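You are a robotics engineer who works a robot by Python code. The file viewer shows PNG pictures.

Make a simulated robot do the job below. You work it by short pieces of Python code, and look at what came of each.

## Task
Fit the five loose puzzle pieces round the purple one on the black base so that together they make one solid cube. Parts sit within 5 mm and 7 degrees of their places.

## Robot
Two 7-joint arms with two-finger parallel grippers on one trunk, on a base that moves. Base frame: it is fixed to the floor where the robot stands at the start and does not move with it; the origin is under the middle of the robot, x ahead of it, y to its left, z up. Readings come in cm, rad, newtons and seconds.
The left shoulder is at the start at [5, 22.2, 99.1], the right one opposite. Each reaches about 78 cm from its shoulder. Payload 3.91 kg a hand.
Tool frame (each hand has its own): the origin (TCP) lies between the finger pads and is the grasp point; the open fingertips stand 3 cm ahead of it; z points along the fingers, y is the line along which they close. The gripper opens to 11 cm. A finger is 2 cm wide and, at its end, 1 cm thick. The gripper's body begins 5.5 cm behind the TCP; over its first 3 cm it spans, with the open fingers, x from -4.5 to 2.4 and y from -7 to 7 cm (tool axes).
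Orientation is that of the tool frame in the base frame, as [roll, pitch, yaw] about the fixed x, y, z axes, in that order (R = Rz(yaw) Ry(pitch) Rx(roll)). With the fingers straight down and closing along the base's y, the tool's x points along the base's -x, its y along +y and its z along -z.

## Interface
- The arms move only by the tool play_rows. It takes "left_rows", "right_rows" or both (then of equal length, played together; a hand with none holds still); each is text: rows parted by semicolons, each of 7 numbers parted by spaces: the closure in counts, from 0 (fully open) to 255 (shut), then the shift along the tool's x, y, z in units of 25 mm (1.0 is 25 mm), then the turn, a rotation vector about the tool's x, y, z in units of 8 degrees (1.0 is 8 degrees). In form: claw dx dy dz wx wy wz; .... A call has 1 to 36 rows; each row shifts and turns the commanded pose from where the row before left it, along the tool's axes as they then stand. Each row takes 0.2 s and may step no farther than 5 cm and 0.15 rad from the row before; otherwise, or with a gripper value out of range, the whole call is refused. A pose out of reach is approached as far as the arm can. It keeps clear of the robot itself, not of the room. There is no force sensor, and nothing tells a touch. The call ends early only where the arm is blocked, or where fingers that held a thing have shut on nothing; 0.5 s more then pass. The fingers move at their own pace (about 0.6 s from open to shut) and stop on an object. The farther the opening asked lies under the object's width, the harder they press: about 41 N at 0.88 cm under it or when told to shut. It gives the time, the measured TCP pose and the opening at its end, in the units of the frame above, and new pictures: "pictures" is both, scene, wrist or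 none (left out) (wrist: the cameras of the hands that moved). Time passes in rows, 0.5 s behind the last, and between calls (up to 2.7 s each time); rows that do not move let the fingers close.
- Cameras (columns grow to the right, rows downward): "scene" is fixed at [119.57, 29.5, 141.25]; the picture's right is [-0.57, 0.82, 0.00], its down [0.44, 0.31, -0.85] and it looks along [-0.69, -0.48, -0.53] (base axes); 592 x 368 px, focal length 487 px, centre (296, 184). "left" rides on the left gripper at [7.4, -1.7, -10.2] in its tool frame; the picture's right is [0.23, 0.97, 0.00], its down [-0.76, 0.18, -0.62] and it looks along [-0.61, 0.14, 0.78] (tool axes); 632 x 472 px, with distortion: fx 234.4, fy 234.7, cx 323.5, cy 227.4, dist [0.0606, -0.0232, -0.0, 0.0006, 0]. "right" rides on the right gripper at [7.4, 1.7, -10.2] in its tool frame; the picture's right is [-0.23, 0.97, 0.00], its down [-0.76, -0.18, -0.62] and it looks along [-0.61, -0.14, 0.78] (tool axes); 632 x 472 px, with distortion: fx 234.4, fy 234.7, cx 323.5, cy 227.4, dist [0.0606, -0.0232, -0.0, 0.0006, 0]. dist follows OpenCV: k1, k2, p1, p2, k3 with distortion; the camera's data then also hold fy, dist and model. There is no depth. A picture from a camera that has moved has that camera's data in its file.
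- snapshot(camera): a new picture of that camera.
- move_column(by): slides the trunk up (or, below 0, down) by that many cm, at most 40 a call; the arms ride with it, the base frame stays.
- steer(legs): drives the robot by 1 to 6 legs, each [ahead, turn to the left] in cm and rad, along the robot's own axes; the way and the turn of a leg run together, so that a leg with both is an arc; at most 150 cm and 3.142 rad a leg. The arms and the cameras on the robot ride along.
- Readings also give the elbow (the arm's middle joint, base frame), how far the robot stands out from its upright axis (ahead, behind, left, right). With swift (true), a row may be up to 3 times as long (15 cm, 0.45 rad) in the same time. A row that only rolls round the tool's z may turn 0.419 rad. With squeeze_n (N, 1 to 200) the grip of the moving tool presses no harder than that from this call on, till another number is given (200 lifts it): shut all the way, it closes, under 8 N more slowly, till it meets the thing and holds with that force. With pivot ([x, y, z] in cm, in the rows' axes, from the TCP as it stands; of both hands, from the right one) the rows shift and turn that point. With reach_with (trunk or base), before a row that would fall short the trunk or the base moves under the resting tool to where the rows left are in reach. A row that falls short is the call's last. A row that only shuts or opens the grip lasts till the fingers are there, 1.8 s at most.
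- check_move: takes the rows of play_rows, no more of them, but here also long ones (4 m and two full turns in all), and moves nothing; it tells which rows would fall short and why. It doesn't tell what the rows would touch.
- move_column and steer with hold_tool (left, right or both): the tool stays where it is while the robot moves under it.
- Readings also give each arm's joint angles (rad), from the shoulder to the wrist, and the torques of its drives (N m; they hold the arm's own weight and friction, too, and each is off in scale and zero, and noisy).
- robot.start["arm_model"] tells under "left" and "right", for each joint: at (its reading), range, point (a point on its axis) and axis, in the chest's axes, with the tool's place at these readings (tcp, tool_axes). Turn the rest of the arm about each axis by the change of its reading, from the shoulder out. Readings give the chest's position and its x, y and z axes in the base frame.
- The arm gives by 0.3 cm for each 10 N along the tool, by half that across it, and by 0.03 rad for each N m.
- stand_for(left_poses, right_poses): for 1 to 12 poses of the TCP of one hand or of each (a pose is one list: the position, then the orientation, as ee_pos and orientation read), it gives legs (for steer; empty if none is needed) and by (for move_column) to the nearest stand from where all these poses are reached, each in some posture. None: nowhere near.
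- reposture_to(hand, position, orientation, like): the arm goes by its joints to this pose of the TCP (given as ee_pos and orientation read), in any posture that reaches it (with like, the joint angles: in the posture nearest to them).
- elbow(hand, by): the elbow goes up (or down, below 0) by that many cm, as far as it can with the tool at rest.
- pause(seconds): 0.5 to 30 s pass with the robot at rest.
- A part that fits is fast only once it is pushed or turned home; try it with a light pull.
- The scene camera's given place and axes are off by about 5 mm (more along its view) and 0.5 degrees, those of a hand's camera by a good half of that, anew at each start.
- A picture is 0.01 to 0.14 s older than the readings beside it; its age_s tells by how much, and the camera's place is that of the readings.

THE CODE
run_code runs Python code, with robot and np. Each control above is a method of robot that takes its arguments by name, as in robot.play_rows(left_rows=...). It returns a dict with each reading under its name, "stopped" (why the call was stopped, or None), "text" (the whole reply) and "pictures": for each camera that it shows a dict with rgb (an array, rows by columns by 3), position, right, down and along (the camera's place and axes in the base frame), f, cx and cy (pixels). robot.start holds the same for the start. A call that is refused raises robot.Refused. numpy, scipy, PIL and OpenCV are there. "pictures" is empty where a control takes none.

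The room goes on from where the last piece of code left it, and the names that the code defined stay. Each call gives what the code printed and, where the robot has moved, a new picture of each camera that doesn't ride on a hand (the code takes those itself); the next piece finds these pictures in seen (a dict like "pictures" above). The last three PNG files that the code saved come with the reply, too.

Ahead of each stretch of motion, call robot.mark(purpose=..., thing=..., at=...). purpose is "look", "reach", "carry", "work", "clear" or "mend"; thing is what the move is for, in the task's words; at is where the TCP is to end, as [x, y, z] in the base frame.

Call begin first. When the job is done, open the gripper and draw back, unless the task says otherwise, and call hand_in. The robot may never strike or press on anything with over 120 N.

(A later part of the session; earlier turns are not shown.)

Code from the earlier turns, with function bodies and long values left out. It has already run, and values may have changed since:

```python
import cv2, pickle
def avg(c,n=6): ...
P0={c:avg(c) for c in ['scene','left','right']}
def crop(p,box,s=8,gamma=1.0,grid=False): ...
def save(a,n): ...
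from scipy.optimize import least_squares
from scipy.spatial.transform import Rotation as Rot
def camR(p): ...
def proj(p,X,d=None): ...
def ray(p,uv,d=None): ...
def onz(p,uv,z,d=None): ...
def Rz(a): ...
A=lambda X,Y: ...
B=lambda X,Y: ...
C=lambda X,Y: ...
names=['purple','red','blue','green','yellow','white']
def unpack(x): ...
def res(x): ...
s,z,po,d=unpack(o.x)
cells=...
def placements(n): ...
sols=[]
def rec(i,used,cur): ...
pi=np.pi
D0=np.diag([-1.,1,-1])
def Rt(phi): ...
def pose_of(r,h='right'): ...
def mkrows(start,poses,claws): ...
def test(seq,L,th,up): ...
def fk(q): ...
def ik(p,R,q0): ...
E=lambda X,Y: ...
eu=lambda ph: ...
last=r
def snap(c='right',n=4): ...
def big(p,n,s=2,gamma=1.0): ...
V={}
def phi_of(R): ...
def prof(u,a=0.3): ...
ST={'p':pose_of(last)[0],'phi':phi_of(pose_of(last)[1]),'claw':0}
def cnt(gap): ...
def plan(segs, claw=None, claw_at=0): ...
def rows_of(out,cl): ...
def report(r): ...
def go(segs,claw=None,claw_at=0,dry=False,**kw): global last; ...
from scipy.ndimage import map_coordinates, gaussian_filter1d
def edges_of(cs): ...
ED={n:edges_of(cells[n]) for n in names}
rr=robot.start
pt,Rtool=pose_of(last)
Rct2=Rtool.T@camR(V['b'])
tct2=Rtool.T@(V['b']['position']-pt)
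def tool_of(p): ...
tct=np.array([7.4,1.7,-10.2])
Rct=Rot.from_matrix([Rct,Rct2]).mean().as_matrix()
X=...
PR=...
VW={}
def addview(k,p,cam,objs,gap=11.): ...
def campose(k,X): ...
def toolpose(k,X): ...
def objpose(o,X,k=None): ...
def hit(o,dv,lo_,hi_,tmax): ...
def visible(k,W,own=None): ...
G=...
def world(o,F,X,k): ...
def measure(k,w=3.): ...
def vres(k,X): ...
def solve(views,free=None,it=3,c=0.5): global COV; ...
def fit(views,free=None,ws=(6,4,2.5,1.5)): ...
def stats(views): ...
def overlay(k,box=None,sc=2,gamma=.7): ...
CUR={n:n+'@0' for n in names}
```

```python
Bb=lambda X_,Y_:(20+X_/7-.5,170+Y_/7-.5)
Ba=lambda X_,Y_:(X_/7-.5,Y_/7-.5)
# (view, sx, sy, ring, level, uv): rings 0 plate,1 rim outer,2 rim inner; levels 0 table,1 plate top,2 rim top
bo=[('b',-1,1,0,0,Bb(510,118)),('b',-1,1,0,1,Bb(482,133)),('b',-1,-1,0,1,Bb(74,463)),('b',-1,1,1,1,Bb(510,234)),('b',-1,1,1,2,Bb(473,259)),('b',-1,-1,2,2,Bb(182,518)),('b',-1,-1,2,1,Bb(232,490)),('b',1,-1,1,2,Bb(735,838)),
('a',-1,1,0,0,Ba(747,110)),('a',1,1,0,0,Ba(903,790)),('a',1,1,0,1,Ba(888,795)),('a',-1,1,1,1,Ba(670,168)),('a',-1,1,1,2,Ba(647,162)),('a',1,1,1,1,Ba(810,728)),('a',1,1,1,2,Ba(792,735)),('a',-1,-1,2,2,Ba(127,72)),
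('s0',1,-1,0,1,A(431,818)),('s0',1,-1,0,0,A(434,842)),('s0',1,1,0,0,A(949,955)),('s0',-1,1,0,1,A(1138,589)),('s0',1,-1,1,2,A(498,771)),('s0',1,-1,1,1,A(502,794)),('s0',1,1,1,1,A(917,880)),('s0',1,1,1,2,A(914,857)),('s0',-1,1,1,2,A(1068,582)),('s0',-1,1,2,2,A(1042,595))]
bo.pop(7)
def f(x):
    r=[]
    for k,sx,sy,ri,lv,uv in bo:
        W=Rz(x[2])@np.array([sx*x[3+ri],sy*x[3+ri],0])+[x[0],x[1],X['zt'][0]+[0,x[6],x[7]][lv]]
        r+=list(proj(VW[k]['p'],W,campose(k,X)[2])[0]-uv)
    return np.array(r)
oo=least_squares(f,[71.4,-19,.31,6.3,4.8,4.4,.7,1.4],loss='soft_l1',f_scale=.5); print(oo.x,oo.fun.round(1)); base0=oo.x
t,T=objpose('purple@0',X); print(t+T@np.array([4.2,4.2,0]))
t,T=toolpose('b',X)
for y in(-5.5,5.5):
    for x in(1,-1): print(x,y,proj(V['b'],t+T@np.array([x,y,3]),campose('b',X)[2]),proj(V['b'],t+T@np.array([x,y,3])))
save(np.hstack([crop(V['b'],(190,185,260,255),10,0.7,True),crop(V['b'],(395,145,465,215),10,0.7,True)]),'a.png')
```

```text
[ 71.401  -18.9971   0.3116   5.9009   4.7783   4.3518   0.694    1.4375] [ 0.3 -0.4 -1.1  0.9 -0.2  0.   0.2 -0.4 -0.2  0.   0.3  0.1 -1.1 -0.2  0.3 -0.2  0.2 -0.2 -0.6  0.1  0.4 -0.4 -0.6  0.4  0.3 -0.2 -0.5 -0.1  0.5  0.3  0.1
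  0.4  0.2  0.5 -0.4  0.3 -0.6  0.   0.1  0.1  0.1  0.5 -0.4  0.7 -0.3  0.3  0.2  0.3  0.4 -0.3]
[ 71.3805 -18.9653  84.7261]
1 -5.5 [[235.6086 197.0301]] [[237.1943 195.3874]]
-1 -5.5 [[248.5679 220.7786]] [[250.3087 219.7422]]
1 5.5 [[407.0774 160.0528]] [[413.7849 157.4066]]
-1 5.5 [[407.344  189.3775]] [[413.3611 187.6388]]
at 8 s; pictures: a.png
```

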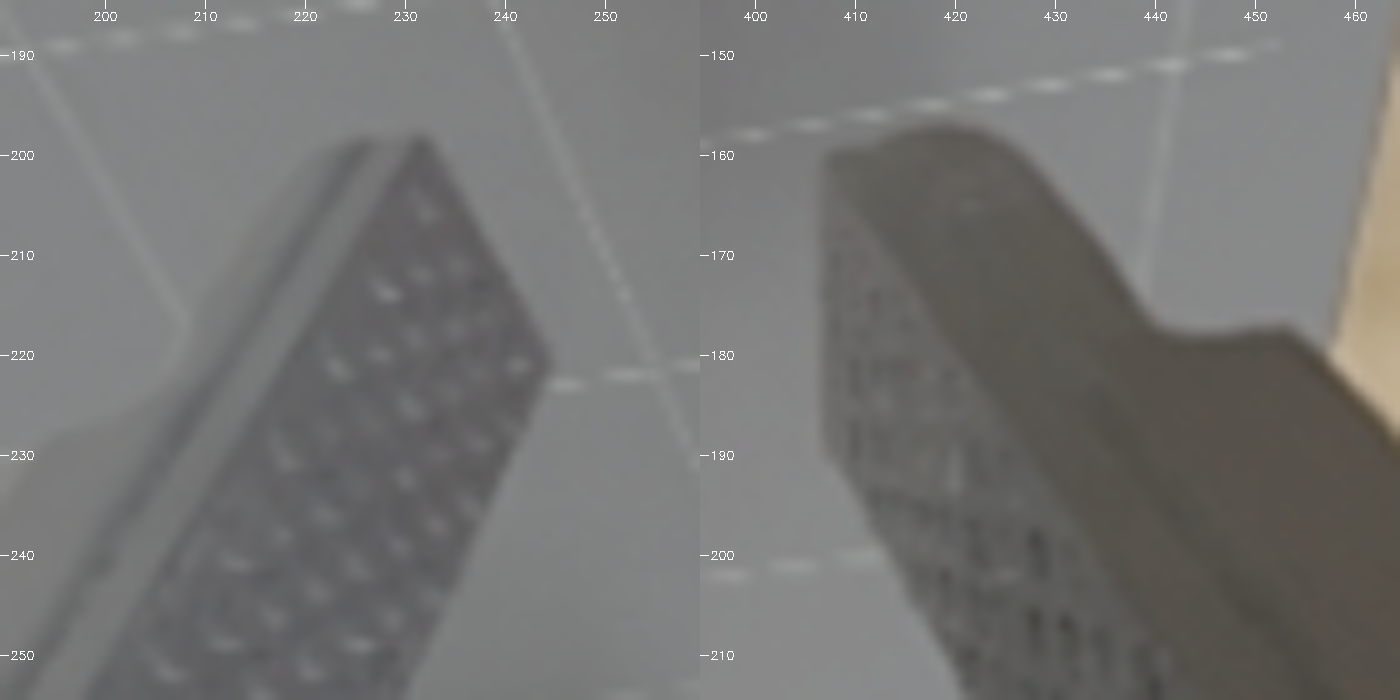

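```python
tips=np.array([[1,-5.5,3],[-1,-5.5,3],[1,5.5,3],[-1,5.5,3]]); tipuv=np.array([(232.2,197.7),(245,221),(406.3,159.8),(406.6,189.3)])
def tipres(X):
    t,T=tool_of(V['b']); return (proj(V['b'],tips@T.T+t,X['cam_right'])-tipuv).ravel()/0.7
X['base']=base0[:3].copy(); PR['base']=(base0[:3].copy(),np.array([1,1,.1]))
X['bs']=base0[3:].copy(); PR['bs']=(base0[3:].copy(),0.1)
X['z0']=np.array([-0.04]); PR['z0']=(-.04,.05)
def newstate(o,x,sd):
    X[o]=np.array(x,float); PR[o]=(np.array(x,float),np.array(sd,float))
newstate('purple@p',np.zeros(6),[.1,.1,.001,.002,.002,.02])
CUR['purple']='purple@p'
for v in VW.values(): v['objs']=list(CUR.values())
def asm(X):
    b=X['base']; R=Rz(b[2]); s=X['s'][0]; return np.array([b[0],b[1],X['zt'][0]+X['hb'][0]])-R@np.array([1.5*s,1.5*s,0]),R
def objpose(o,X,k=None):
    n,st=o.split('@'); x=X[o]
    if st=='0': return np.array([x[0],x[1],X['zt'][0]+X['z0'][0]]),Rz(x[2])
    R=Rot.from_euler('xyz',x[3:]).as_matrix()
    if st[0]=='h':
        t,T=toolpose(k,X); T=T@D0; return t+T@x[:3],T@R
    t,T=asm(X); return t+T@x[:3],T@R
# base features: side, along, ring, level, wall sign, flat-face sign
BF=np.array([[sd,u,ri,lv,ws,fs] for sd in range(4) for u in np.linspace(-.85,.85,10) for ri,lv,ws,fs in[(0,0,1,-1),(0,1,1,1),(1,1,1,1),(1,2,1,1),(2,2,-1,1),(2,1,-1,1)]])
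def bn(F): a=F[:,0]*pi/2; return np.c_[np.cos(a),np.sin(a),0*a],np.c_[-np.sin(a),np.cos(a),0*a]
def world(o,F,X,k):
    if o=='mat':
        m=X['mat']; R=Rz(m[2]); return np.c_[F[:,:2]*m[3],0*F[:,0]]@R.T+[m[0],m[1],X['zt'][0]],np.c_[F[:,2:],0*F[:,0]]@R.T
    if o=='base':
        b=X['base']; R=Rz(b[2]); n,t=bn(F); W=(n+t*F[:,1:2])*X['bs'][F[:,2].astype(int)][:,None]; W[:,2]=np.r_[0,X['bs'][3:]][F[:,3].astype(int)]
        return W@R.T+[b[0],b[1],X['zt'][0]],t@R.T
    t,R=objpose(o,X,k); return (F[:,:3]*X['s'][0]-X['e'][0]*(F[:,6:9]+F[:,9:12]))@R.T+t,F[:,3:6]@R.T
_vis=visible
def visible(k,W,own=None):
    ok=_vis(k,W,own); c=campose(k,X)[0]; b=X['base']; R=Rz(b[2]); t=np.array([b[0],b[1],X['zt'][0]]); a,ro,ri,h1,h2=X['bs']; L=np.linalg.norm(W-c,axis=1)
    m=-0.02 if own=='base' else (0.7 if own is None else 0.05)
    for l,h in [((-a,-a,0),(a,a,h1-.15)),((-ro,-ro,0),(-ri,ro,h2)),((ri,-ro,0),(ro,ro,h2)),((-ro,-ro,0),(ro,-ri,h2)),((-ro,ri,0),(ro,ro,h2))]:
        ok&=~hit((c-t)@R,(W-c)@R,np.array(l)-m,np.array(h)+m,1-.05/L)
    return ok
def feats(o): return G if o=='mat' else BF if o=='base' else ED[o.split('@')[0]]
def measure(k,w=3.):
    v=VW[k]; c,Rc,dd=campose(k,X); M=[]
    for o in ['mat','base']+v['objs']:
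        F=feats(o)
        W,Tn=world(o,F,X,k); ok=visible(k,W,None if o=='mat' else o)
        L=np.linalg.norm(W-c,axis=1)
        if o=='base':
            vd=((c-W)/L[:,None])@Rz(X['base'][2]); a=(vd*bn(F)[0]).sum(1)*F[:,4]*0.7*v['p']['f']/L
            ok&=(a>2.2)|((F[:,2]==0)&(F[:,3]==1)&(a<0))
        elif o!='mat':
            R=objpose(o,X,k)[1]; vd=((c-W)/L[:,None])@R; sc=X['s'][0]*v['p']['f']/L
            a=(vd*F[:,6:9]).sum(1)*sc; b=(vd*F[:,9:12]).sum(1)*sc
            ok&=np.where(F[:,12]==0,((a*b<0)&(np.maximum(a,b)>3))|((a>4)&(b>4)),False)
        F,W,Tn=F[ok],W[ok],Tn[ok]
        if not len(F): continue
        uv=proj(v['p'],W,dd); tg=proj(v['p'],W+.05*Tn,dd)-uv; ln=np.linalg.norm(tg,axis=1)/.05; tg/=np.linalg.norm(tg,axis=1)[:,None]; nm=np.c_[-tg[:,1],tg[:,0]]
        ww=min(w,2.) if o in('base','mat') else w
        ss=np.arange(-ww-3,ww+3.01,.25); tt=np.linspace(-1,1,9)[None,:]*(ln*(0.8 if o=='mat' else 0.27))[:,None]
        Pp=uv[:,None,None,:]+ss[None,:,None,None]*nm[:,None,None,:]+tt[:,None,:,None]*tg[:,None,None,:]
        I=np.stack([map_coordinates(v['img'][...,ch],[Pp[...,1],Pp[...,0]],order=1,mode='nearest').mean(2) for ch in range(3)],-1)
        if o=='mat':
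            g=gaussian_filter1d(I.mean(-1),2,axis=1); S=g-(np.roll(g,8,1)+np.roll(g,-8,1))/2; th=1.5
            good=(np.ptp(I,axis=2).max(1)<22)&(np.abs(g[:,0]-g[:,-1])<14)&(np.ptp(g,axis=1)<45)
        else:
            gr=gaussian_filter1d(I,2,axis=1,order=1)*4; lum=gr.mean(-1,keepdims=True)
            S=np.sqrt(3*lum[...,0]**2*0.5+2*((gr-lum)**2).sum(-1)); th=5; good=ln>2
        j=S[:,12:-12].argmax(1)+12; ii=np.arange(len(j)); a,b,cc=S[ii,j-1],S[ii,j],S[ii,j+1]
        good&=(b>th)&(b>=a)&(b>=cc); off=ss[j]+.25*.5*(a-cc)/np.minimum(a-2*b+cc,-1e-9)
        if good.any(): M.append((o,F[good],(uv+off[:,None]*nm)[good],nm[good]))
    v['m']=M
def solve(views,free=None,it=3,c=0.5):
    global COV
    rel={k:list(dict.fromkeys(['s','e','zt','z0','hb','mat','base','bs','cam_'+VW[k]['cam'],'v_'+k]+VW[k]['objs'])) for k in views}
    keys=[q for q in X if any(q in r for r in rel.values()) and (free is None or q in free)]
    ix={}; n=0
    for q in keys: ix[q]=np.arange(n,n+len(X[q])); n+=len(X[q])
    for _ in range(it):
        H=np.zeros((n,n)); g=np.zeros(n)
        for q in keys:
            m,sd=PR[q]; H[ix[q],ix[q]]+=1/np.square(sd); g[ix[q]]+=(X[q]-m)/np.square(sd)
        for k in list(views)+[None]:
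            fn=(lambda:vres(k,X)) if k else (lambda:tipres(X))
            r=fn(); J=[]; I=[]
            for q in (rel[k] if k else ['cam_right']):
                if q not in ix: continue
                for i in range(len(X[q])):
                    X[q][i]+=1e-5; J.append((fn()-r)/1e-5); X[q][i]-=1e-5; I.append(ix[q][i])
            if not I: continue
            J=np.array(J).T; wt=1/(1+(r/c)**2)/0.5**2 if k else np.ones(len(r))
            H[np.ix_(I,I)]+=J.T@(J*wt[:,None]); g[I]+=J.T@(wt*r)
        dx=-np.linalg.solve(H,g)
        for q in keys: X[q]=X[q]+dx[ix[q]]
    sd=np.sqrt(np.diag(np.linalg.inv(H))); COV={q:sd[ix[q]] for q in keys}
def overlay(k,box=None,sc=2,gamma=.7):
    v=VW[k]; box=box or (0,0,v['img'].shape[1],v['img'].shape[0]); im=crop(v['p'],box,sc,gamma); dd=campose(k,X)[2]
    for o in ['mat','base']+v['objs']:
        W,_=world(o,feats(o),X,k); W=W[visible(k,W,None if o=='mat' else o)]
        if len(W):
            for u in proj(v['p'],W,dd): cv2.circle(im,tuple(((u-box[:2]+.5)*sc).astype(int).tolist()),1,(0,255,255),-1)
    return im
def show():
    for q in COV:
        if q[:2]!='v_': print(q,X[q],COV[q])
import time; t0=time.time()
fit(list(VW),ws=(2.5,1.5,1.5)); stats(VW); show(); print(tipres(X),time.time()-t0)
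print(toolpose('b',X)[0],ST)
```

```text
s0 n 587 med 0.12 rms 0.3 dv [-0. -0.  0.] [-0. -0.  0.] {'mat': 156, 'base': 64, 'purple@p': 55, 'red@0': 67, 'blue@0': 76, 'green@0': 53, 'yellow@0': 84, 'white@0': 32}
l0 n 255 med 0.13 rms 0.19 dv [ 0.018 -0.011  0.029] [ 0.02  0.   -0.01] {'mat': 95, 'base': 4, 'purple@p': 10, 'red@0': 56, 'blue@0': 35, 'green@0': 14, 'yellow@0': 41}
r0 n 119 med 0.12 rms 0.2 dv [-0.029  0.004  0.012] [-0.01 -0.06  0.  ] {'mat': 48, 'base': 3, 'purple@p': 4, 'red@0': 16, 'yellow@0': 48}
a n 347 med 0.11 rms 0.2 dv [-0.058 -0.047  0.028] [ 0.01  0.02 -0.02] {'mat': 144, 'base': 13, 'purple@p': 34, 'red@0': 58, 'blue@0': 33, 'green@0': 52, 'white@0': 13}
b n 244 med 0.13 rms 0.3 dv [ 0.069  0.024 -0.091] [ 0.04 -0.01  0.  ] {'mat': 85, 'base': 43, 'purple@p': 23, 'red@0': 56, 'blue@0': 31, 'green@0': 6}
s [2.801] [0.0059]
e [0.0578] [0.0051]
zt [83.7444] [0.0691]
hb [0.7812] [0.0217]
mat [62.4388  9.6269 -0.0573  5.0002] [0.0563 0.0513 0.0018 0.002 ]
cam_scene [-0.1467 -0.1408  0.3063 -0.0116 -0.0007  0.0044] [0.1502 0.1031 0.0763 0.0009 0.0018 0.0012]
cam_left [ 0.1493 -0.089   0.5255  0.0028  0.     -0.0016] [0.0964 0.0995 0.1049 0.0019 0.002  0.0019]
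cam_right [ 0.3666 -0.0745 -0.0801  0.0043 -0.0029 -0.0002] [0.0293 0.0299 0.0561 0.0012 0.0013 0.0015]
red@0 [63.1189  4.13    0.0085] [0.0557 0.0519 0.0029]
blue@0 [72.8566  4.3847  0.0778] [0.0583 0.0587 0.0035]
green@0 [ 85.3782 -10.0844   0.9372] [0.0701 0.0728 0.0039]
yellow@0 [ 58.625  -25.1384   0.2067] [0.0766 0.0533 0.0059]
white@0 [ 85.1925 -24.1721   0.8795] [0.0853 0.0758 0.011 ]
base [ 71.5256 -18.8344   0.3111] [0.0716 0.0619 0.0034]
bs [5.8821 4.7528 4.3864 0.7213 1.4503] [0.0131 0.0343 0.0432 0.0274 0.035 ]
z0 [-0.0196] [0.0123]
purple@p [-0.0148 -0.0177  0.     -0.0007 -0.0005  0.0048] [0.0247 0.0426 0.001  0.0019 0.0019 0.0066]
[ 0.0896 -0.688   0.9164  0.4122 -0.1787 -0.0004 -0.1457  0.3935] 1.0445921421051025
[65.036   8.3828 95.3164] {'p': array([65.  ,  8.35, 95.  ]), 'phi': 0.3999999999999986, 'claw': 0}
at 8 s; pictures: none, as the robot has not moved
```

```python
ST['p']=np.array([65.02,8.35,95.28])
t,R=objpose('red@0',X); g=t+R@np.array([1.7,4.2,4.2]); ph=np.degrees(X['red@0'][2]); print(g,ph)
robot.mark(purpose='reach',thing='red puzzle piece',at=g.round(1).tolist())
go([(g,ph,5,0)],claw=cnt(9.8))
def grip(c,**kw):
    global last
    last=robot.play_rows(right_rows='%d 0 0 0 0 0 0'%round(c),**kw); ST['claw']=c; report(last)
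grip(255,squeeze_n=20)
def look(k):
    V[k]=snap(); V[k]['r']=last; V[k]['st']=dict(ST); addview(k,V[k],'right',CUR.values(),last['right_finger_gap'])
def take(n,k):
    t,R=objpose(CUR[n],X); CUR[n]=n+'@h'; look(k); tt,T=toolpose(k,X); T=T@D0
    newstate(CUR[n],np.r_[T.T@(t-tt),Rot.from_matrix(T.T@R).as_euler('xyz')],[.2,.2,.1,.01,.02,.02])
take('red','c')
print(X['red@h'])
fit(['c'],['v_c','red@h'],ws=(5,3,1.5)); stats(['c']); show(); print(toolpose('c',X)[0]-ST['p'])
save(overlay('c'),'a.png')
```

```text
[64.7833  8.3442 87.9247] 0.4848452619853349
t 8.9 stopped None pos [64.89  8.48 87.85] err [ 0.11  0.14 -0.07] roterr [0.2  0.12 0.18] gap 9.84 q [-0.689, 2.244, 0.37, 1.977, -1.215, 1.004, -1.7] tau [13.32, 4.17, 3.49, -0.7, -0.23, 0.44, 0.0] chest [15.06, 2.32, 108.13]
t 9.9 stopped None pos [64.93  8.27 87.74] err [ 0.15 -0.07 -0.18] roterr [-0.09 -0.12  0.12] gap 8.39 q [-0.691, 2.248, 0.368, 1.981, -1.22, 1.002, -1.693] tau [12.7, 4.9, 4.87, -1.1, 0.08, -0.11, -0.02] chest [15.06, 2.3, 108.13]
[-2.0106 -4.2022 -4.2115  0.004   0.006  -0.0006]
c n 78 med 0.13 rms 0.35 dv [-0.056 -0.094 -0.024] [0.12 0.08 0.06] {'mat': 43, 'base': 23, 'purple@p': 1, 'red@h': 11}
red@h [-1.5223 -4.2638 -4.295   0.0002  0.0204  0.004 ] [0.0907 0.0266 0.0685 0.0095 0.0143 0.0125]
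[ 0.1675  0.0091 -0.0497]
at 10 s; pictures: scene, a.png
```

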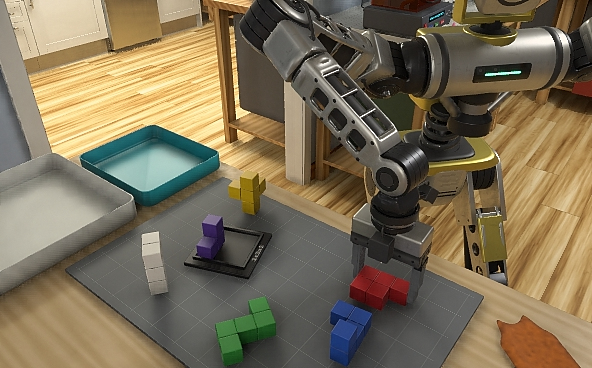

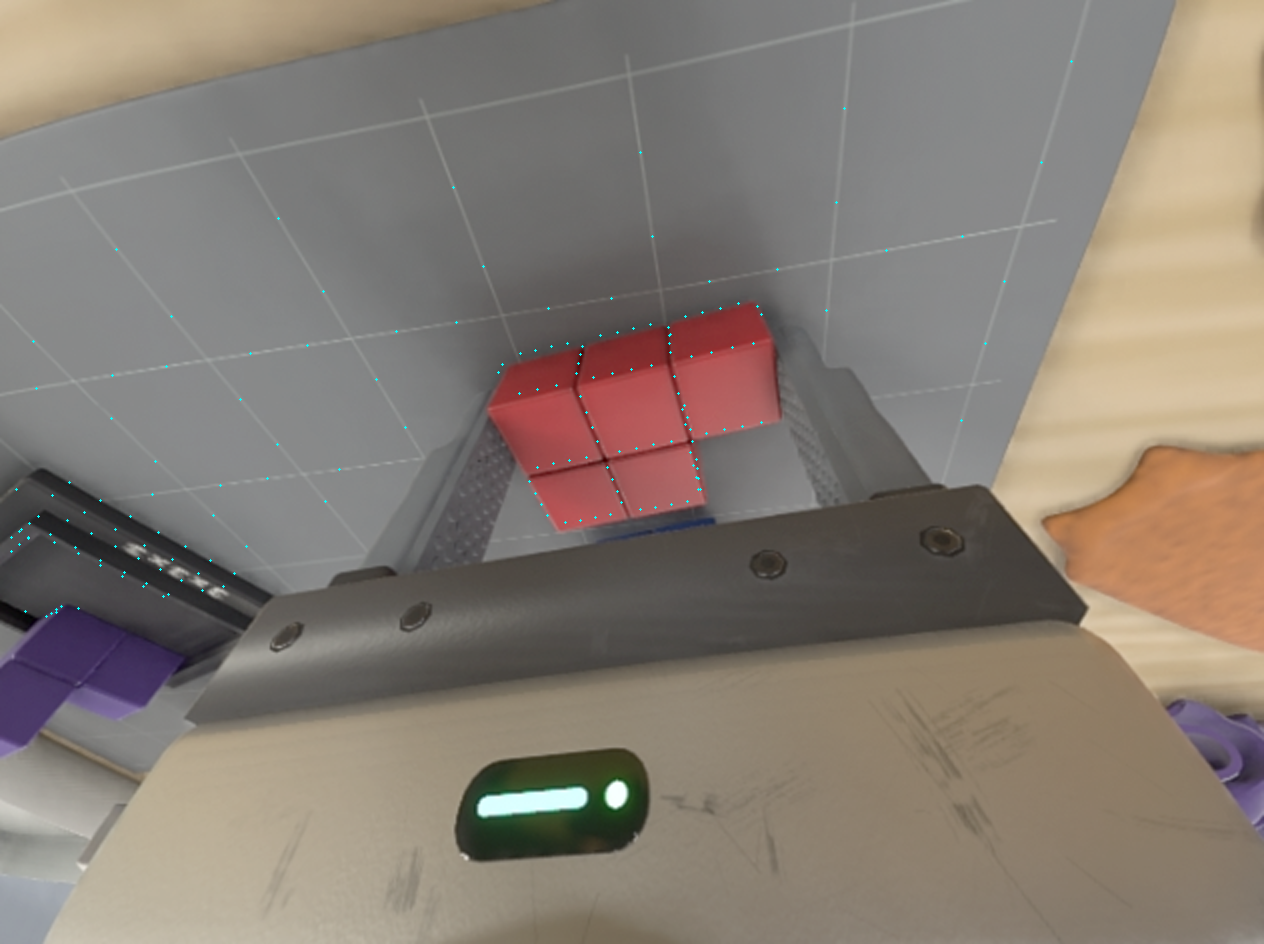

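```python
PR['red@h']=(np.array([-1.85,-4.2,-4.15,0,0,0]),np.array([.6,.3,.1,.01,.02,.02]))
for w in(6,5,3,2,1.5):
    fit(['c'],['v_c','red@h'],ws=(w,)); stats(['c']); show()
print(toolpose('c',X)[0]-ST['p'], objpose('red@h',X,'c')[0], objpose('red@0',X)[0])
save(overlay('c',(200,120,460,290),5),'a.png')
```

```text
c n 116 med 0.13 rms 0.53 dv [-0.054 -0.086 -0.022] [0.15 0.09 0.02] {'mat': 43, 'base': 29, 'purple@p': 1, 'red@h': 43}
red@h [-1.2481 -4.2672 -4.2209  0.003  -0.0105  0.0366] [0.0214 0.0158 0.0345 0.0075 0.0037 0.0045]
c n 115 med 0.13 rms 0.54 dv [-0.055 -0.088 -0.022] [0.15 0.09 0.03] {'mat': 43, 'base': 29, 'purple@p': 1, 'red@h': 42}
red@h [-1.2527 -4.2701 -4.2154  0.0025 -0.0093  0.0364] [0.0217 0.0161 0.0346 0.0075 0.0038 0.0045]
c n 115 med 0.12 rms 0.54 dv [-0.056 -0.09  -0.023] [0.13 0.08 0.05] {'mat': 43, 'base': 29, 'purple@p': 1, 'red@h': 42}
red@h [-1.2529 -4.2702 -4.2151  0.0021 -0.0093  0.0363] [0.0218 0.0162 0.0347 0.0075 0.0038 0.0045]
c n 115 med 0.12 rms 0.54 dv [-0.056 -0.092 -0.024] [0.13 0.08 0.05] {'mat': 43, 'base': 29, 'purple@p': 1, 'red@h': 42}
red@h [-1.2531 -4.2705 -4.2142  0.0014 -0.0093  0.0361] [0.022  0.0164 0.0349 0.0076 0.0038 0.0045]
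c n 109 med 0.1 rms 0.29 dv [-0.056 -0.094 -0.024] [0.12 0.08 0.06] {'mat': 43, 'base': 23, 'purple@p': 1, 'red@h': 42}
red@h [-1.2533 -4.2709 -4.2132  0.0006 -0.0093  0.0358] [0.0222 0.0166 0.0351 0.0077 0.0038 0.0046]
[ 0.1674  0.0091 -0.0496] [63.7548  4.0636 83.6644] [63.1189  4.13   83.7247]
at 10 s; pictures: a.png
```

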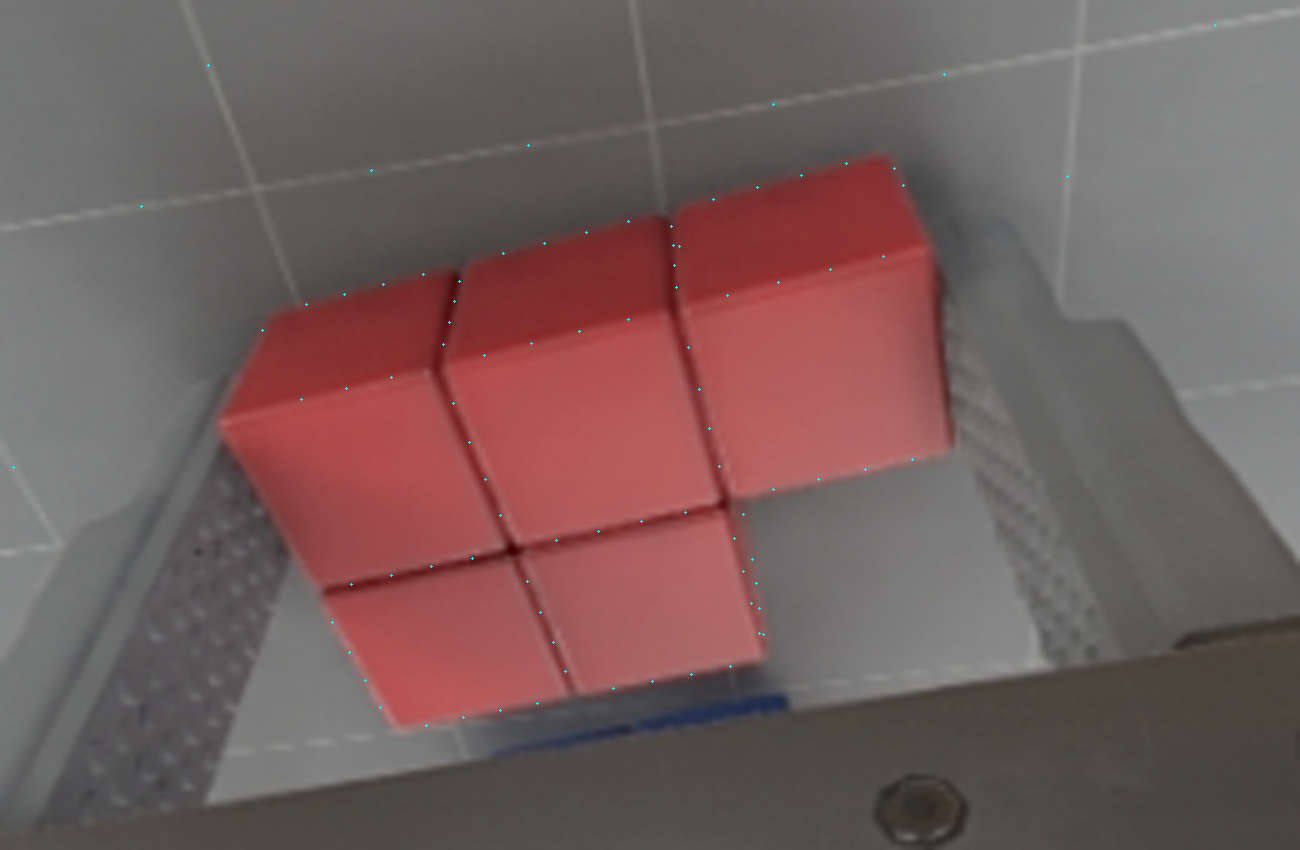

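```python
s=2.8
GOAL={'red':((0,3*s,0),-90),'blue':((0,s,s),0),'yellow':((2*s,s,0),0),'white':((0,s,0),-90),'green':((0,0,2*s),0)}
for n,(t,a) in GOAL.items():
    print(n,sorted(map(tuple,np.round((np.array(cells[n])+.5)@Rz(np.radians(a)).T+np.array(t)/s-.5).astype(int).tolist()))==sorted(map(tuple,sols[0][n][1].tolist())))
def target(n,off=(0,0,0),dyaw=0,ref=None,near=None):
    x=X[CUR[n]]; Rh=Rot.from_euler('xyz',x[3:]).as_matrix(); ref=(np.mean(cells[n],0)+.5)*s if ref is None else np.array(ref,float)
    t,T=asm(X); gt,ga=GOAL[n]; W=t+T@(np.array(gt)+off+Rz(np.radians(ga))@ref)
    ph=np.degrees(X['base'][2]-x[5])+ga+dyaw; near=ST['phi'] if near is None else near; ph=near+(ph-near+180)%360-180
    return W-Rz(np.radians(ph))@(x[:3]+Rh@ref),ph
def where(n,k=None):
    t,R=objpose(CUR[n],X,k); a,T=asm(X); gt,ga=GOAL.get(n,((0,0,0),0)); G_=Rz(np.radians(ga))
    print(n,'rot',np.degrees(Rot.from_matrix(T.T@R@G_.T).as_rotvec()).round(2))
    for c in cells[n]:
        c=(np.array(c)+.5)*s; w=gt+G_@c; print('  ',np.round(w/s-.5).astype(int),(T.T@(t+R@c-a)-w).round(3))
p,ph=target('red',(0,0.7,1.5)); print(p,ph)
robot.mark(purpose='carry',thing='red puzzle piece',at=target('red')[0].round(1).tolist())
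up=ST['p']+[0,0,5]
go([(up,ST['phi'],4,0),([p[0],p[1],up[2]],ph,13,2),(p,ph,5,3)])
look('d'); fit(['d'],['v_d','red@h'],ws=(6,5,3,1.5)); stats(['d']); show(); where('red','d'); print(toolpose('d',X)[0]-ST['p'])
save(overlay('d'),'a.png'); save(overlay('d',(180,110,480,300),4),'b.png')
```

```text
red True
blue True
yellow True
white True
green True
[ 70.4819 -15.5146  90.2131] -74.2286825721205
t 13.6 stopped None pos [ 70.58 -15.58  90.01] err [ 0.1  -0.07 -0.2 ] roterr [-0.1  -0.05 -0.23] gap 8.39 q [0.377, 2.135, -0.829, 1.927, -1.161, 1.07, -1.133] tau [5.02, 8.86, 4.56, -1.04, -0.05, -0.03, -0.01] chest [15.07, 2.3, 108.13]
d n 153 med 0.18 rms 0.39 dv [ 0.083  0.057 -0.003] [0.04 0.   0.09] {'mat': 47, 'base': 27, 'purple@p': 11, 'red@h': 42, 'green@0': 10, 'yellow@0': 16}
red@h [-1.2922 -4.2527 -4.1555  0.0025 -0.0037  0.0357] [0.0222 0.0162 0.0348 0.0077 0.0038 0.0046]
red rot [-0.31 -0.1  -0.22]
   [0 2 0] [0.246 0.642 1.502]
   [1 2 0] [0.246 0.631 1.506]
   [2 2 0] [0.246 0.621 1.511]
   [0 1 0] [0.235 0.642 1.517]
   [1 1 0] [0.235 0.631 1.522]
[ 0.2485 -0.0182 -0.0411]
at 14 s; pictures: scene, a.png, b.png
```

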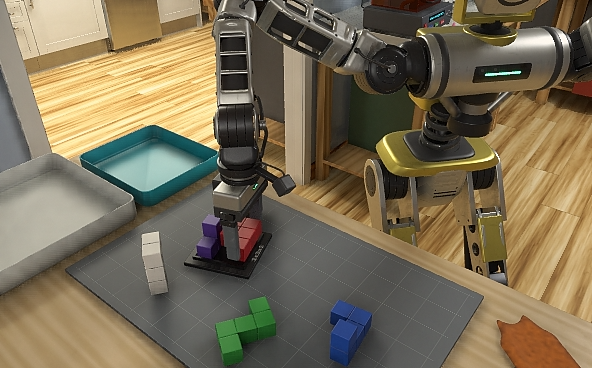

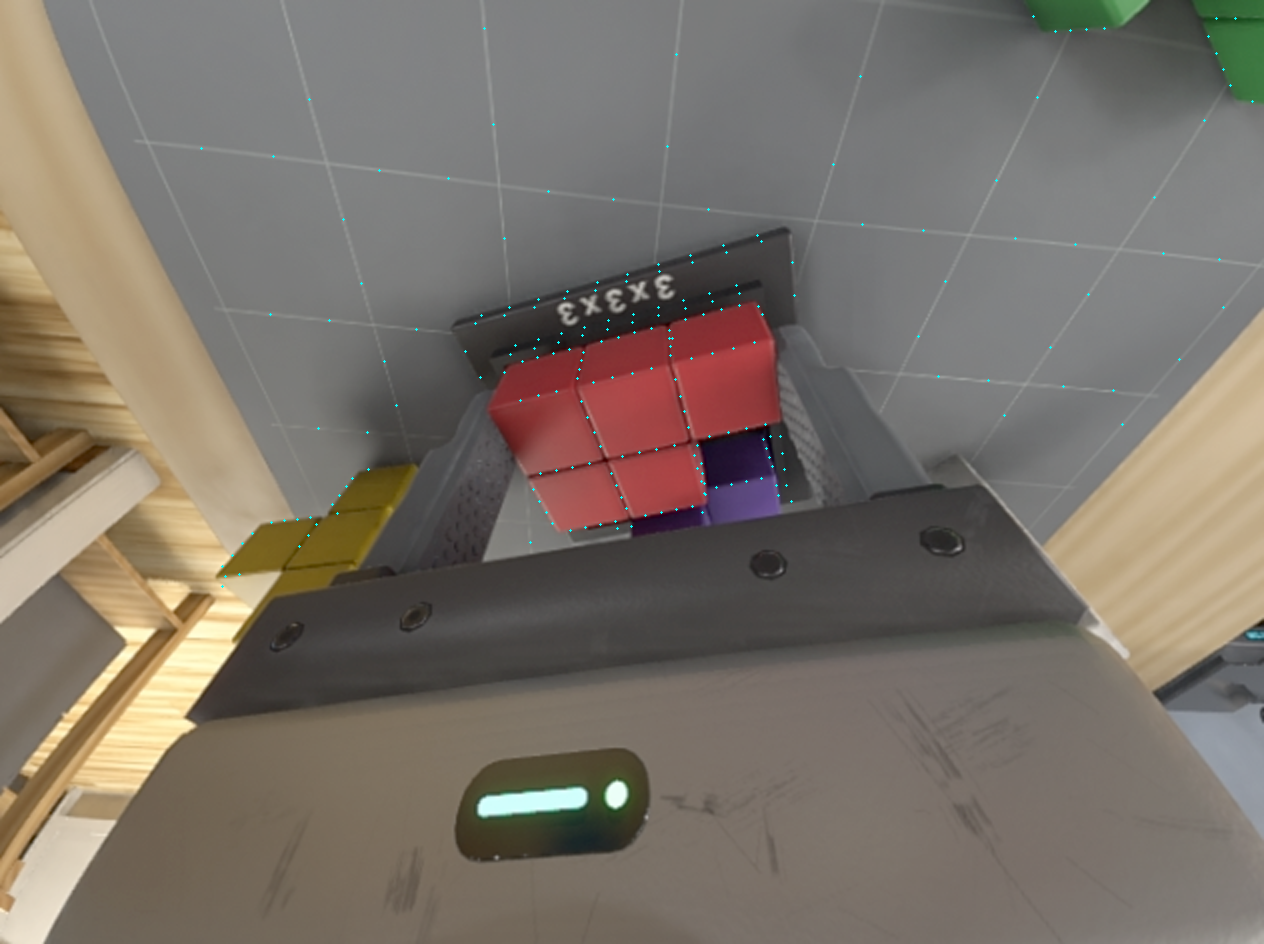

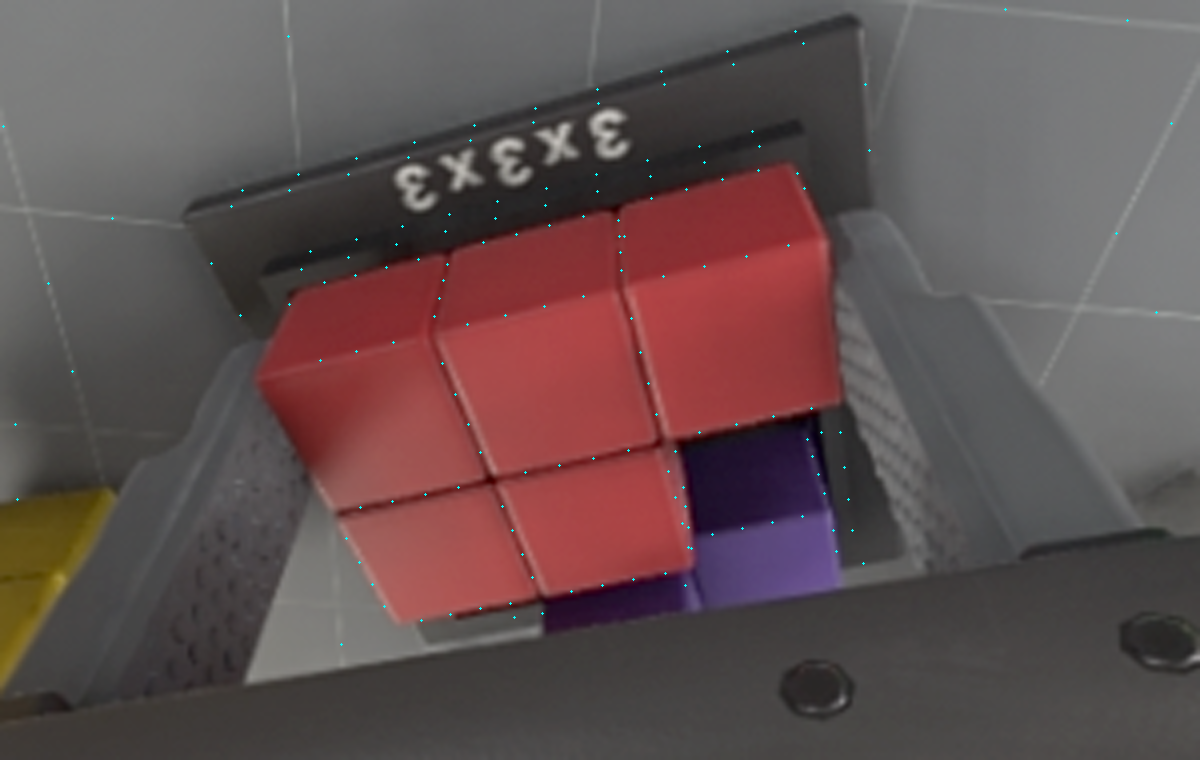

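```python
def split(k,o):
    o2=o+'_'+k; X[o2]=X[o].copy(); PR[o2]=PR[o]; VW[k]['objs']=[o2 if q==o else q for q in VW[k]['objs']]
split('c','red@h')
fit(list(VW),ws=(2.5,1.5,1.5)); stats(VW); show(); where('red','d'); where('purple'); print(toolpose('d',X)[0]-ST['p'],tipres(X))
save(overlay('d',(215,105,425,285),6,0.55),'b.png')
```

```text
s0 n 588 med 0.13 rms 0.3 dv [-0. -0.  0.] [-0. -0.  0.] {'mat': 156, 'base': 64, 'purple@p': 56, 'red@0': 67, 'blue@0': 76, 'green@0': 53, 'yellow@0': 84, 'white@0': 32}
l0 n 255 med 0.14 rms 0.19 dv [ 0.021 -0.005  0.028] [ 0.03 -0.   -0.  ] {'mat': 96, 'base': 4, 'purple@p': 9, 'red@0': 56, 'blue@0': 35, 'green@0': 14, 'yellow@0': 41}
r0 n 118 med 0.11 rms 0.2 dv [-0.017  0.008  0.01 ] [-0.01 -0.04 -0.02] {'mat': 47, 'base': 3, 'purple@p': 4, 'red@0': 16, 'yellow@0': 48}
a n 345 med 0.12 rms 0.2 dv [-0.05  -0.025  0.049] [-0.04  0.01 -0.04] {'mat': 142, 'base': 13, 'purple@p': 34, 'red@0': 58, 'blue@0': 33, 'green@0': 52, 'white@0': 13}
b n 242 med 0.14 rms 0.3 dv [ 0.085  0.032 -0.087] [ 0.02 -0.04 -0.01] {'mat': 85, 'base': 43, 'purple@p': 23, 'red@0': 56, 'blue@0': 31, 'green@0': 4}
c n 108 med 0.1 rms 0.26 dv [-0.044 -0.091 -0.023] [0.1  0.06 0.05] {'mat': 43, 'base': 22, 'purple@p': 1, 'red@h_c': 42}
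d n 155 med 0.1 rms 0.22 dv [ 0.05   0.043 -0.005] [-0.01 -0.01  0.03] {'mat': 47, 'base': 29, 'purple@p': 11, 'red@h': 42, 'green@0': 10, 'yellow@0': 16}
s [2.799] [0.0052]
e [0.0568] [0.0044]
zt [83.7633] [0.0536]
hb [0.7727] [0.0207]
mat [62.4401  9.6457 -0.0591  5.    ] [0.0436 0.0383 0.0016 0.0019]
cam_scene [-0.1638 -0.1554  0.3303 -0.0115 -0.0001  0.0054] [0.1349 0.0898 0.0641 0.0009 0.0016 0.001 ]
cam_left [ 0.1722 -0.0384  0.5178  0.0035 -0.0004 -0.0005] [0.0935 0.0957 0.0978 0.0018 0.002  0.0018]
cam_right [ 0.3752 -0.0567 -0.0955  0.0054 -0.0034  0.0014] [0.0256 0.0264 0.0448 0.001  0.0011 0.0013]
red@0 [63.1132  4.1501  0.0067] [0.0421 0.0394 0.0027]
blue@0 [72.8484  4.3901  0.0768] [0.0444 0.0445 0.0034]
green@0 [ 85.321  -10.0877   0.9332] [0.0473 0.0556 0.0026]
yellow@0 [ 58.5937 -25.1231   0.207 ] [0.0563 0.0413 0.005 ]
white@0 [ 85.1391 -24.1778   0.8779] [0.0655 0.0601 0.0109]
base [ 71.4684 -18.7874   0.3093] [0.0504 0.0437 0.0023]
bs [5.8938 4.7474 4.3819 0.7315 1.4651] [0.0101 0.0188 0.0353 0.0167 0.0195]
z0 [-0.0179] [0.0112]
purple@p [ 0.0028 -0.047   0.     -0.0006 -0.0009  0.0029] [0.0211 0.0381 0.001  0.0019 0.0019 0.0058]
red@h [-1.3102 -4.2395 -4.1391  0.003  -0.003   0.0339] [0.0343 0.0274 0.0512 0.0078 0.004  0.0049]
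red@h_c [-1.2716 -4.2578 -4.1972  0.0012 -0.0086  0.034 ] [0.0343 0.0276 0.0513 0.0078 0.004  0.0049]
red rot [-0.3  -0.07 -0.18]
   [0 2 0] [0.25  0.596 1.51 ]
   [1 2 0] [0.25  0.588 1.513]
   [2 2 0] [0.25  0.579 1.517]
   [0 1 0] [0.241 0.596 1.525]
   [1 1 0] [0.241 0.588 1.528]
purple rot [-0.03 -0.05  0.17]
   [1 0 0] [-0.002 -0.034  0.003]
   [2 0 0] [-0.002 -0.026  0.005]
   [1 0 1] [-0.005 -0.033  0.003]
[ 0.2115 -0.016  -0.0416] [ 0.19   -0.4223  1.0363  0.6251 -0.5206 -0.128  -0.3719  0.2327]
at 14 s; pictures: b.png
```

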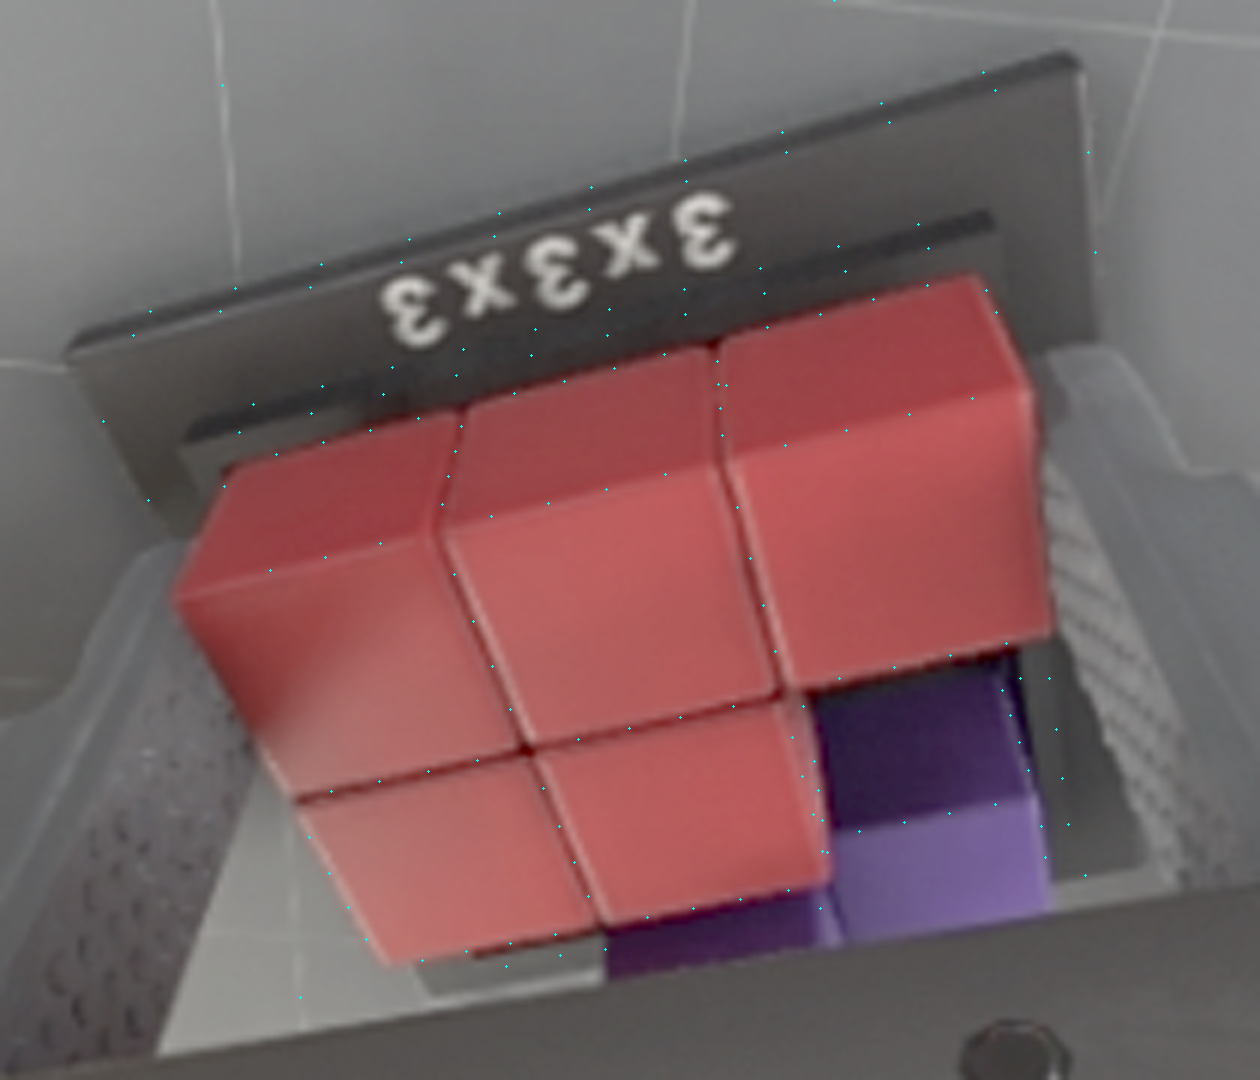

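```python
def aim(n,k,off,dyaw=0,ref=None):
    # commanded pose that takes the held piece from where view k shows it to goal+off
    t,R=objpose(CUR[n],X,k); a,T=asm(X); gt,ga=GOAL[n]; G_=Rz(np.radians(ga)); ref=(np.mean(cells[n],0)+.5)*s if ref is None else np.array(ref,float)
    da=dyaw-np.degrees(Rot.from_matrix(T.T@R@G_.T).as_rotvec()[2]); tt=toolpose(k,X)[0]
    W=a+T@(np.array(gt)+off+G_@ref); new=W-Rz(np.radians(da))@(t+R@ref-tt)
    return V[k]['st']['p']+new-tt,V[k]['st']['phi']+da
def relook(n,k,prev,box=(180,90,480,300),ws=(5,3,1.5,1.5)):
    split(prev,CUR[n]); look(k); fit([k],['v_'+k,CUR[n]],ws=ws); stats([k]); show(); where(n,k); print('track',toolpose(k,X)[0]-ST['p'])
    save(overlay(k,box,4),'b.png')
p,ph=aim('red','d',(-0.02,0.06,0.9))
go([(p,ph,3,0)]); relook('red','e','d')
```

```text
t 14.5 stopped None pos [ 70.21 -16.13  89.4 ] err [-0.18 -0.03 -0.19] roterr [-0.14  0.06  0.1 ] gap 8.39 q [0.386, 2.136, -0.862, 1.93, -1.166, 1.049, -1.154] tau [5.01, 9.28, 4.54, -0.93, -0.11, -0.03, -0.03] chest [15.07, 2.29, 108.13]
e n 146 med 0.1 rms 0.22 dv [ 0.117  0.025 -0.109] [0.05 0.04 0.05] {'mat': 44, 'base': 32, 'purple@p': 10, 'red@h': 42, 'green@0': 1, 'yellow@0': 17}
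red@h [-1.3189 -4.2362 -4.1274  0.0027 -0.0024  0.034 ] [0.022  0.0163 0.0349 0.0077 0.0038 0.0046]
red rot [-0.27 -0.04  0.25]
   [0 2 0] [-0.095  0.123  0.93 ]
   [1 2 0] [-0.095  0.135  0.932]
   [2 2 0] [-0.095  0.148  0.934]
   [0 1 0] [-0.082  0.123  0.943]
   [1 1 0] [-0.082  0.135  0.945]
track [ 0.1165  0.0238 -0.014 ]
at 15 s; pictures: scene, b.png
```

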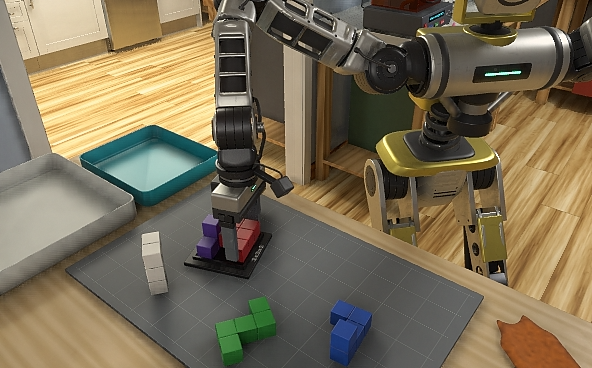

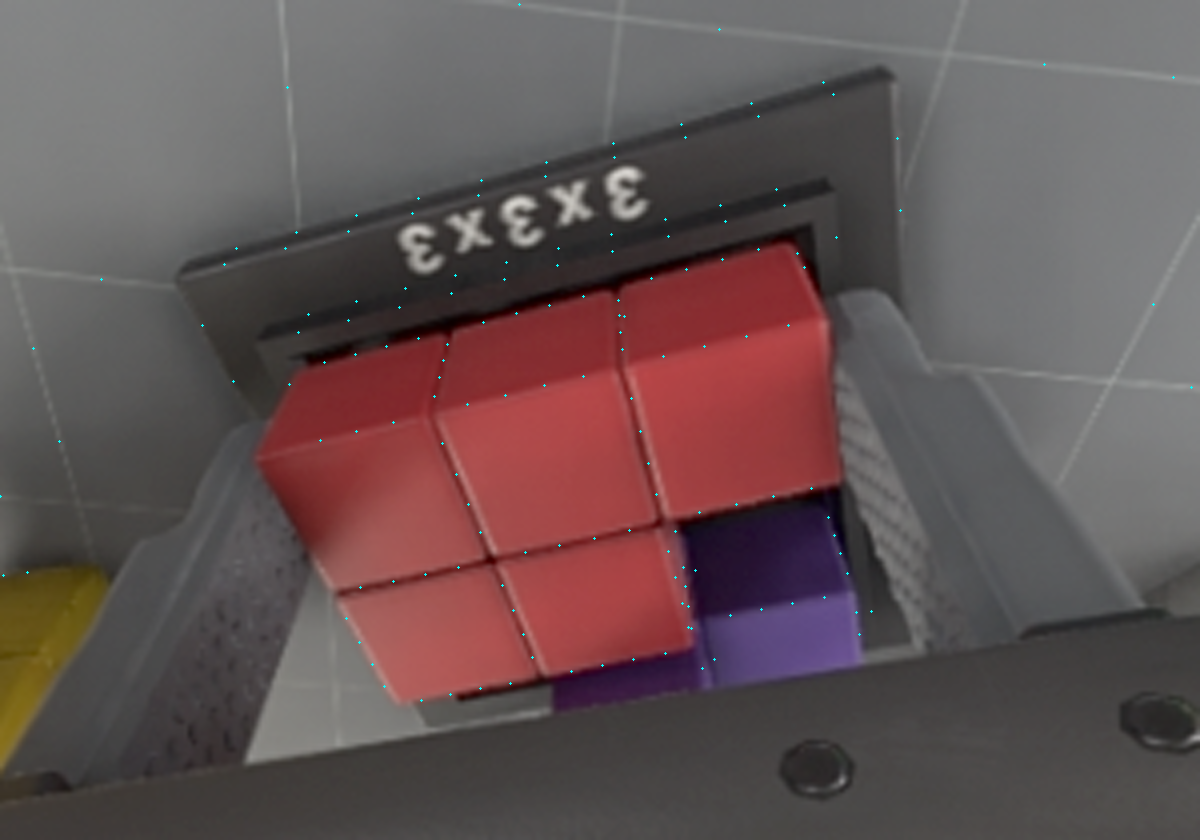

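```python
p,ph=aim('red','e',(-0.04,0.06,-0.03),dyaw=0.1)
go([(p,ph,4,0)]); relook('red','f','e')
```

```text
t 15.6 stopped None pos [ 70.56 -16.2   88.67] err [ 0.1  -0.05  0.04] roterr [-0.14  0.06  0.26] gap 8.39 q [0.375, 2.121, -0.871, 1.923, -1.18, 1.031, -1.15] tau [4.37, 8.5, 5.09, -1.19, 0.29, 0.04, -0.08] chest [15.08, 2.29, 108.13]
f n 134 med 0.15 rms 0.28 dv [ 0.052 -0.042 -0.125] [0.06 0.03 0.13] {'mat': 42, 'base': 32, 'purple@p': 11, 'red@h': 34, 'yellow@0': 15}
red@h [-1.2545 -4.2032 -4.2252 -0.0053 -0.0205  0.0213] [0.03   0.0184 0.0394 0.0081 0.0049 0.0054]
red rot [-1.35  0.42 -0.47]
   [0 2 0] [ 0.055 -0.06   0.033]
   [1 2 0] [ 0.055 -0.083  0.012]
   [2 2 0] [ 0.055 -0.107 -0.008]
   [0 1 0] [ 0.032 -0.059  0.099]
   [1 1 0] [ 0.032 -0.082  0.078]
track [0.1998 0.0001 0.1397]
at 16 s; pictures: scene, b.png
```

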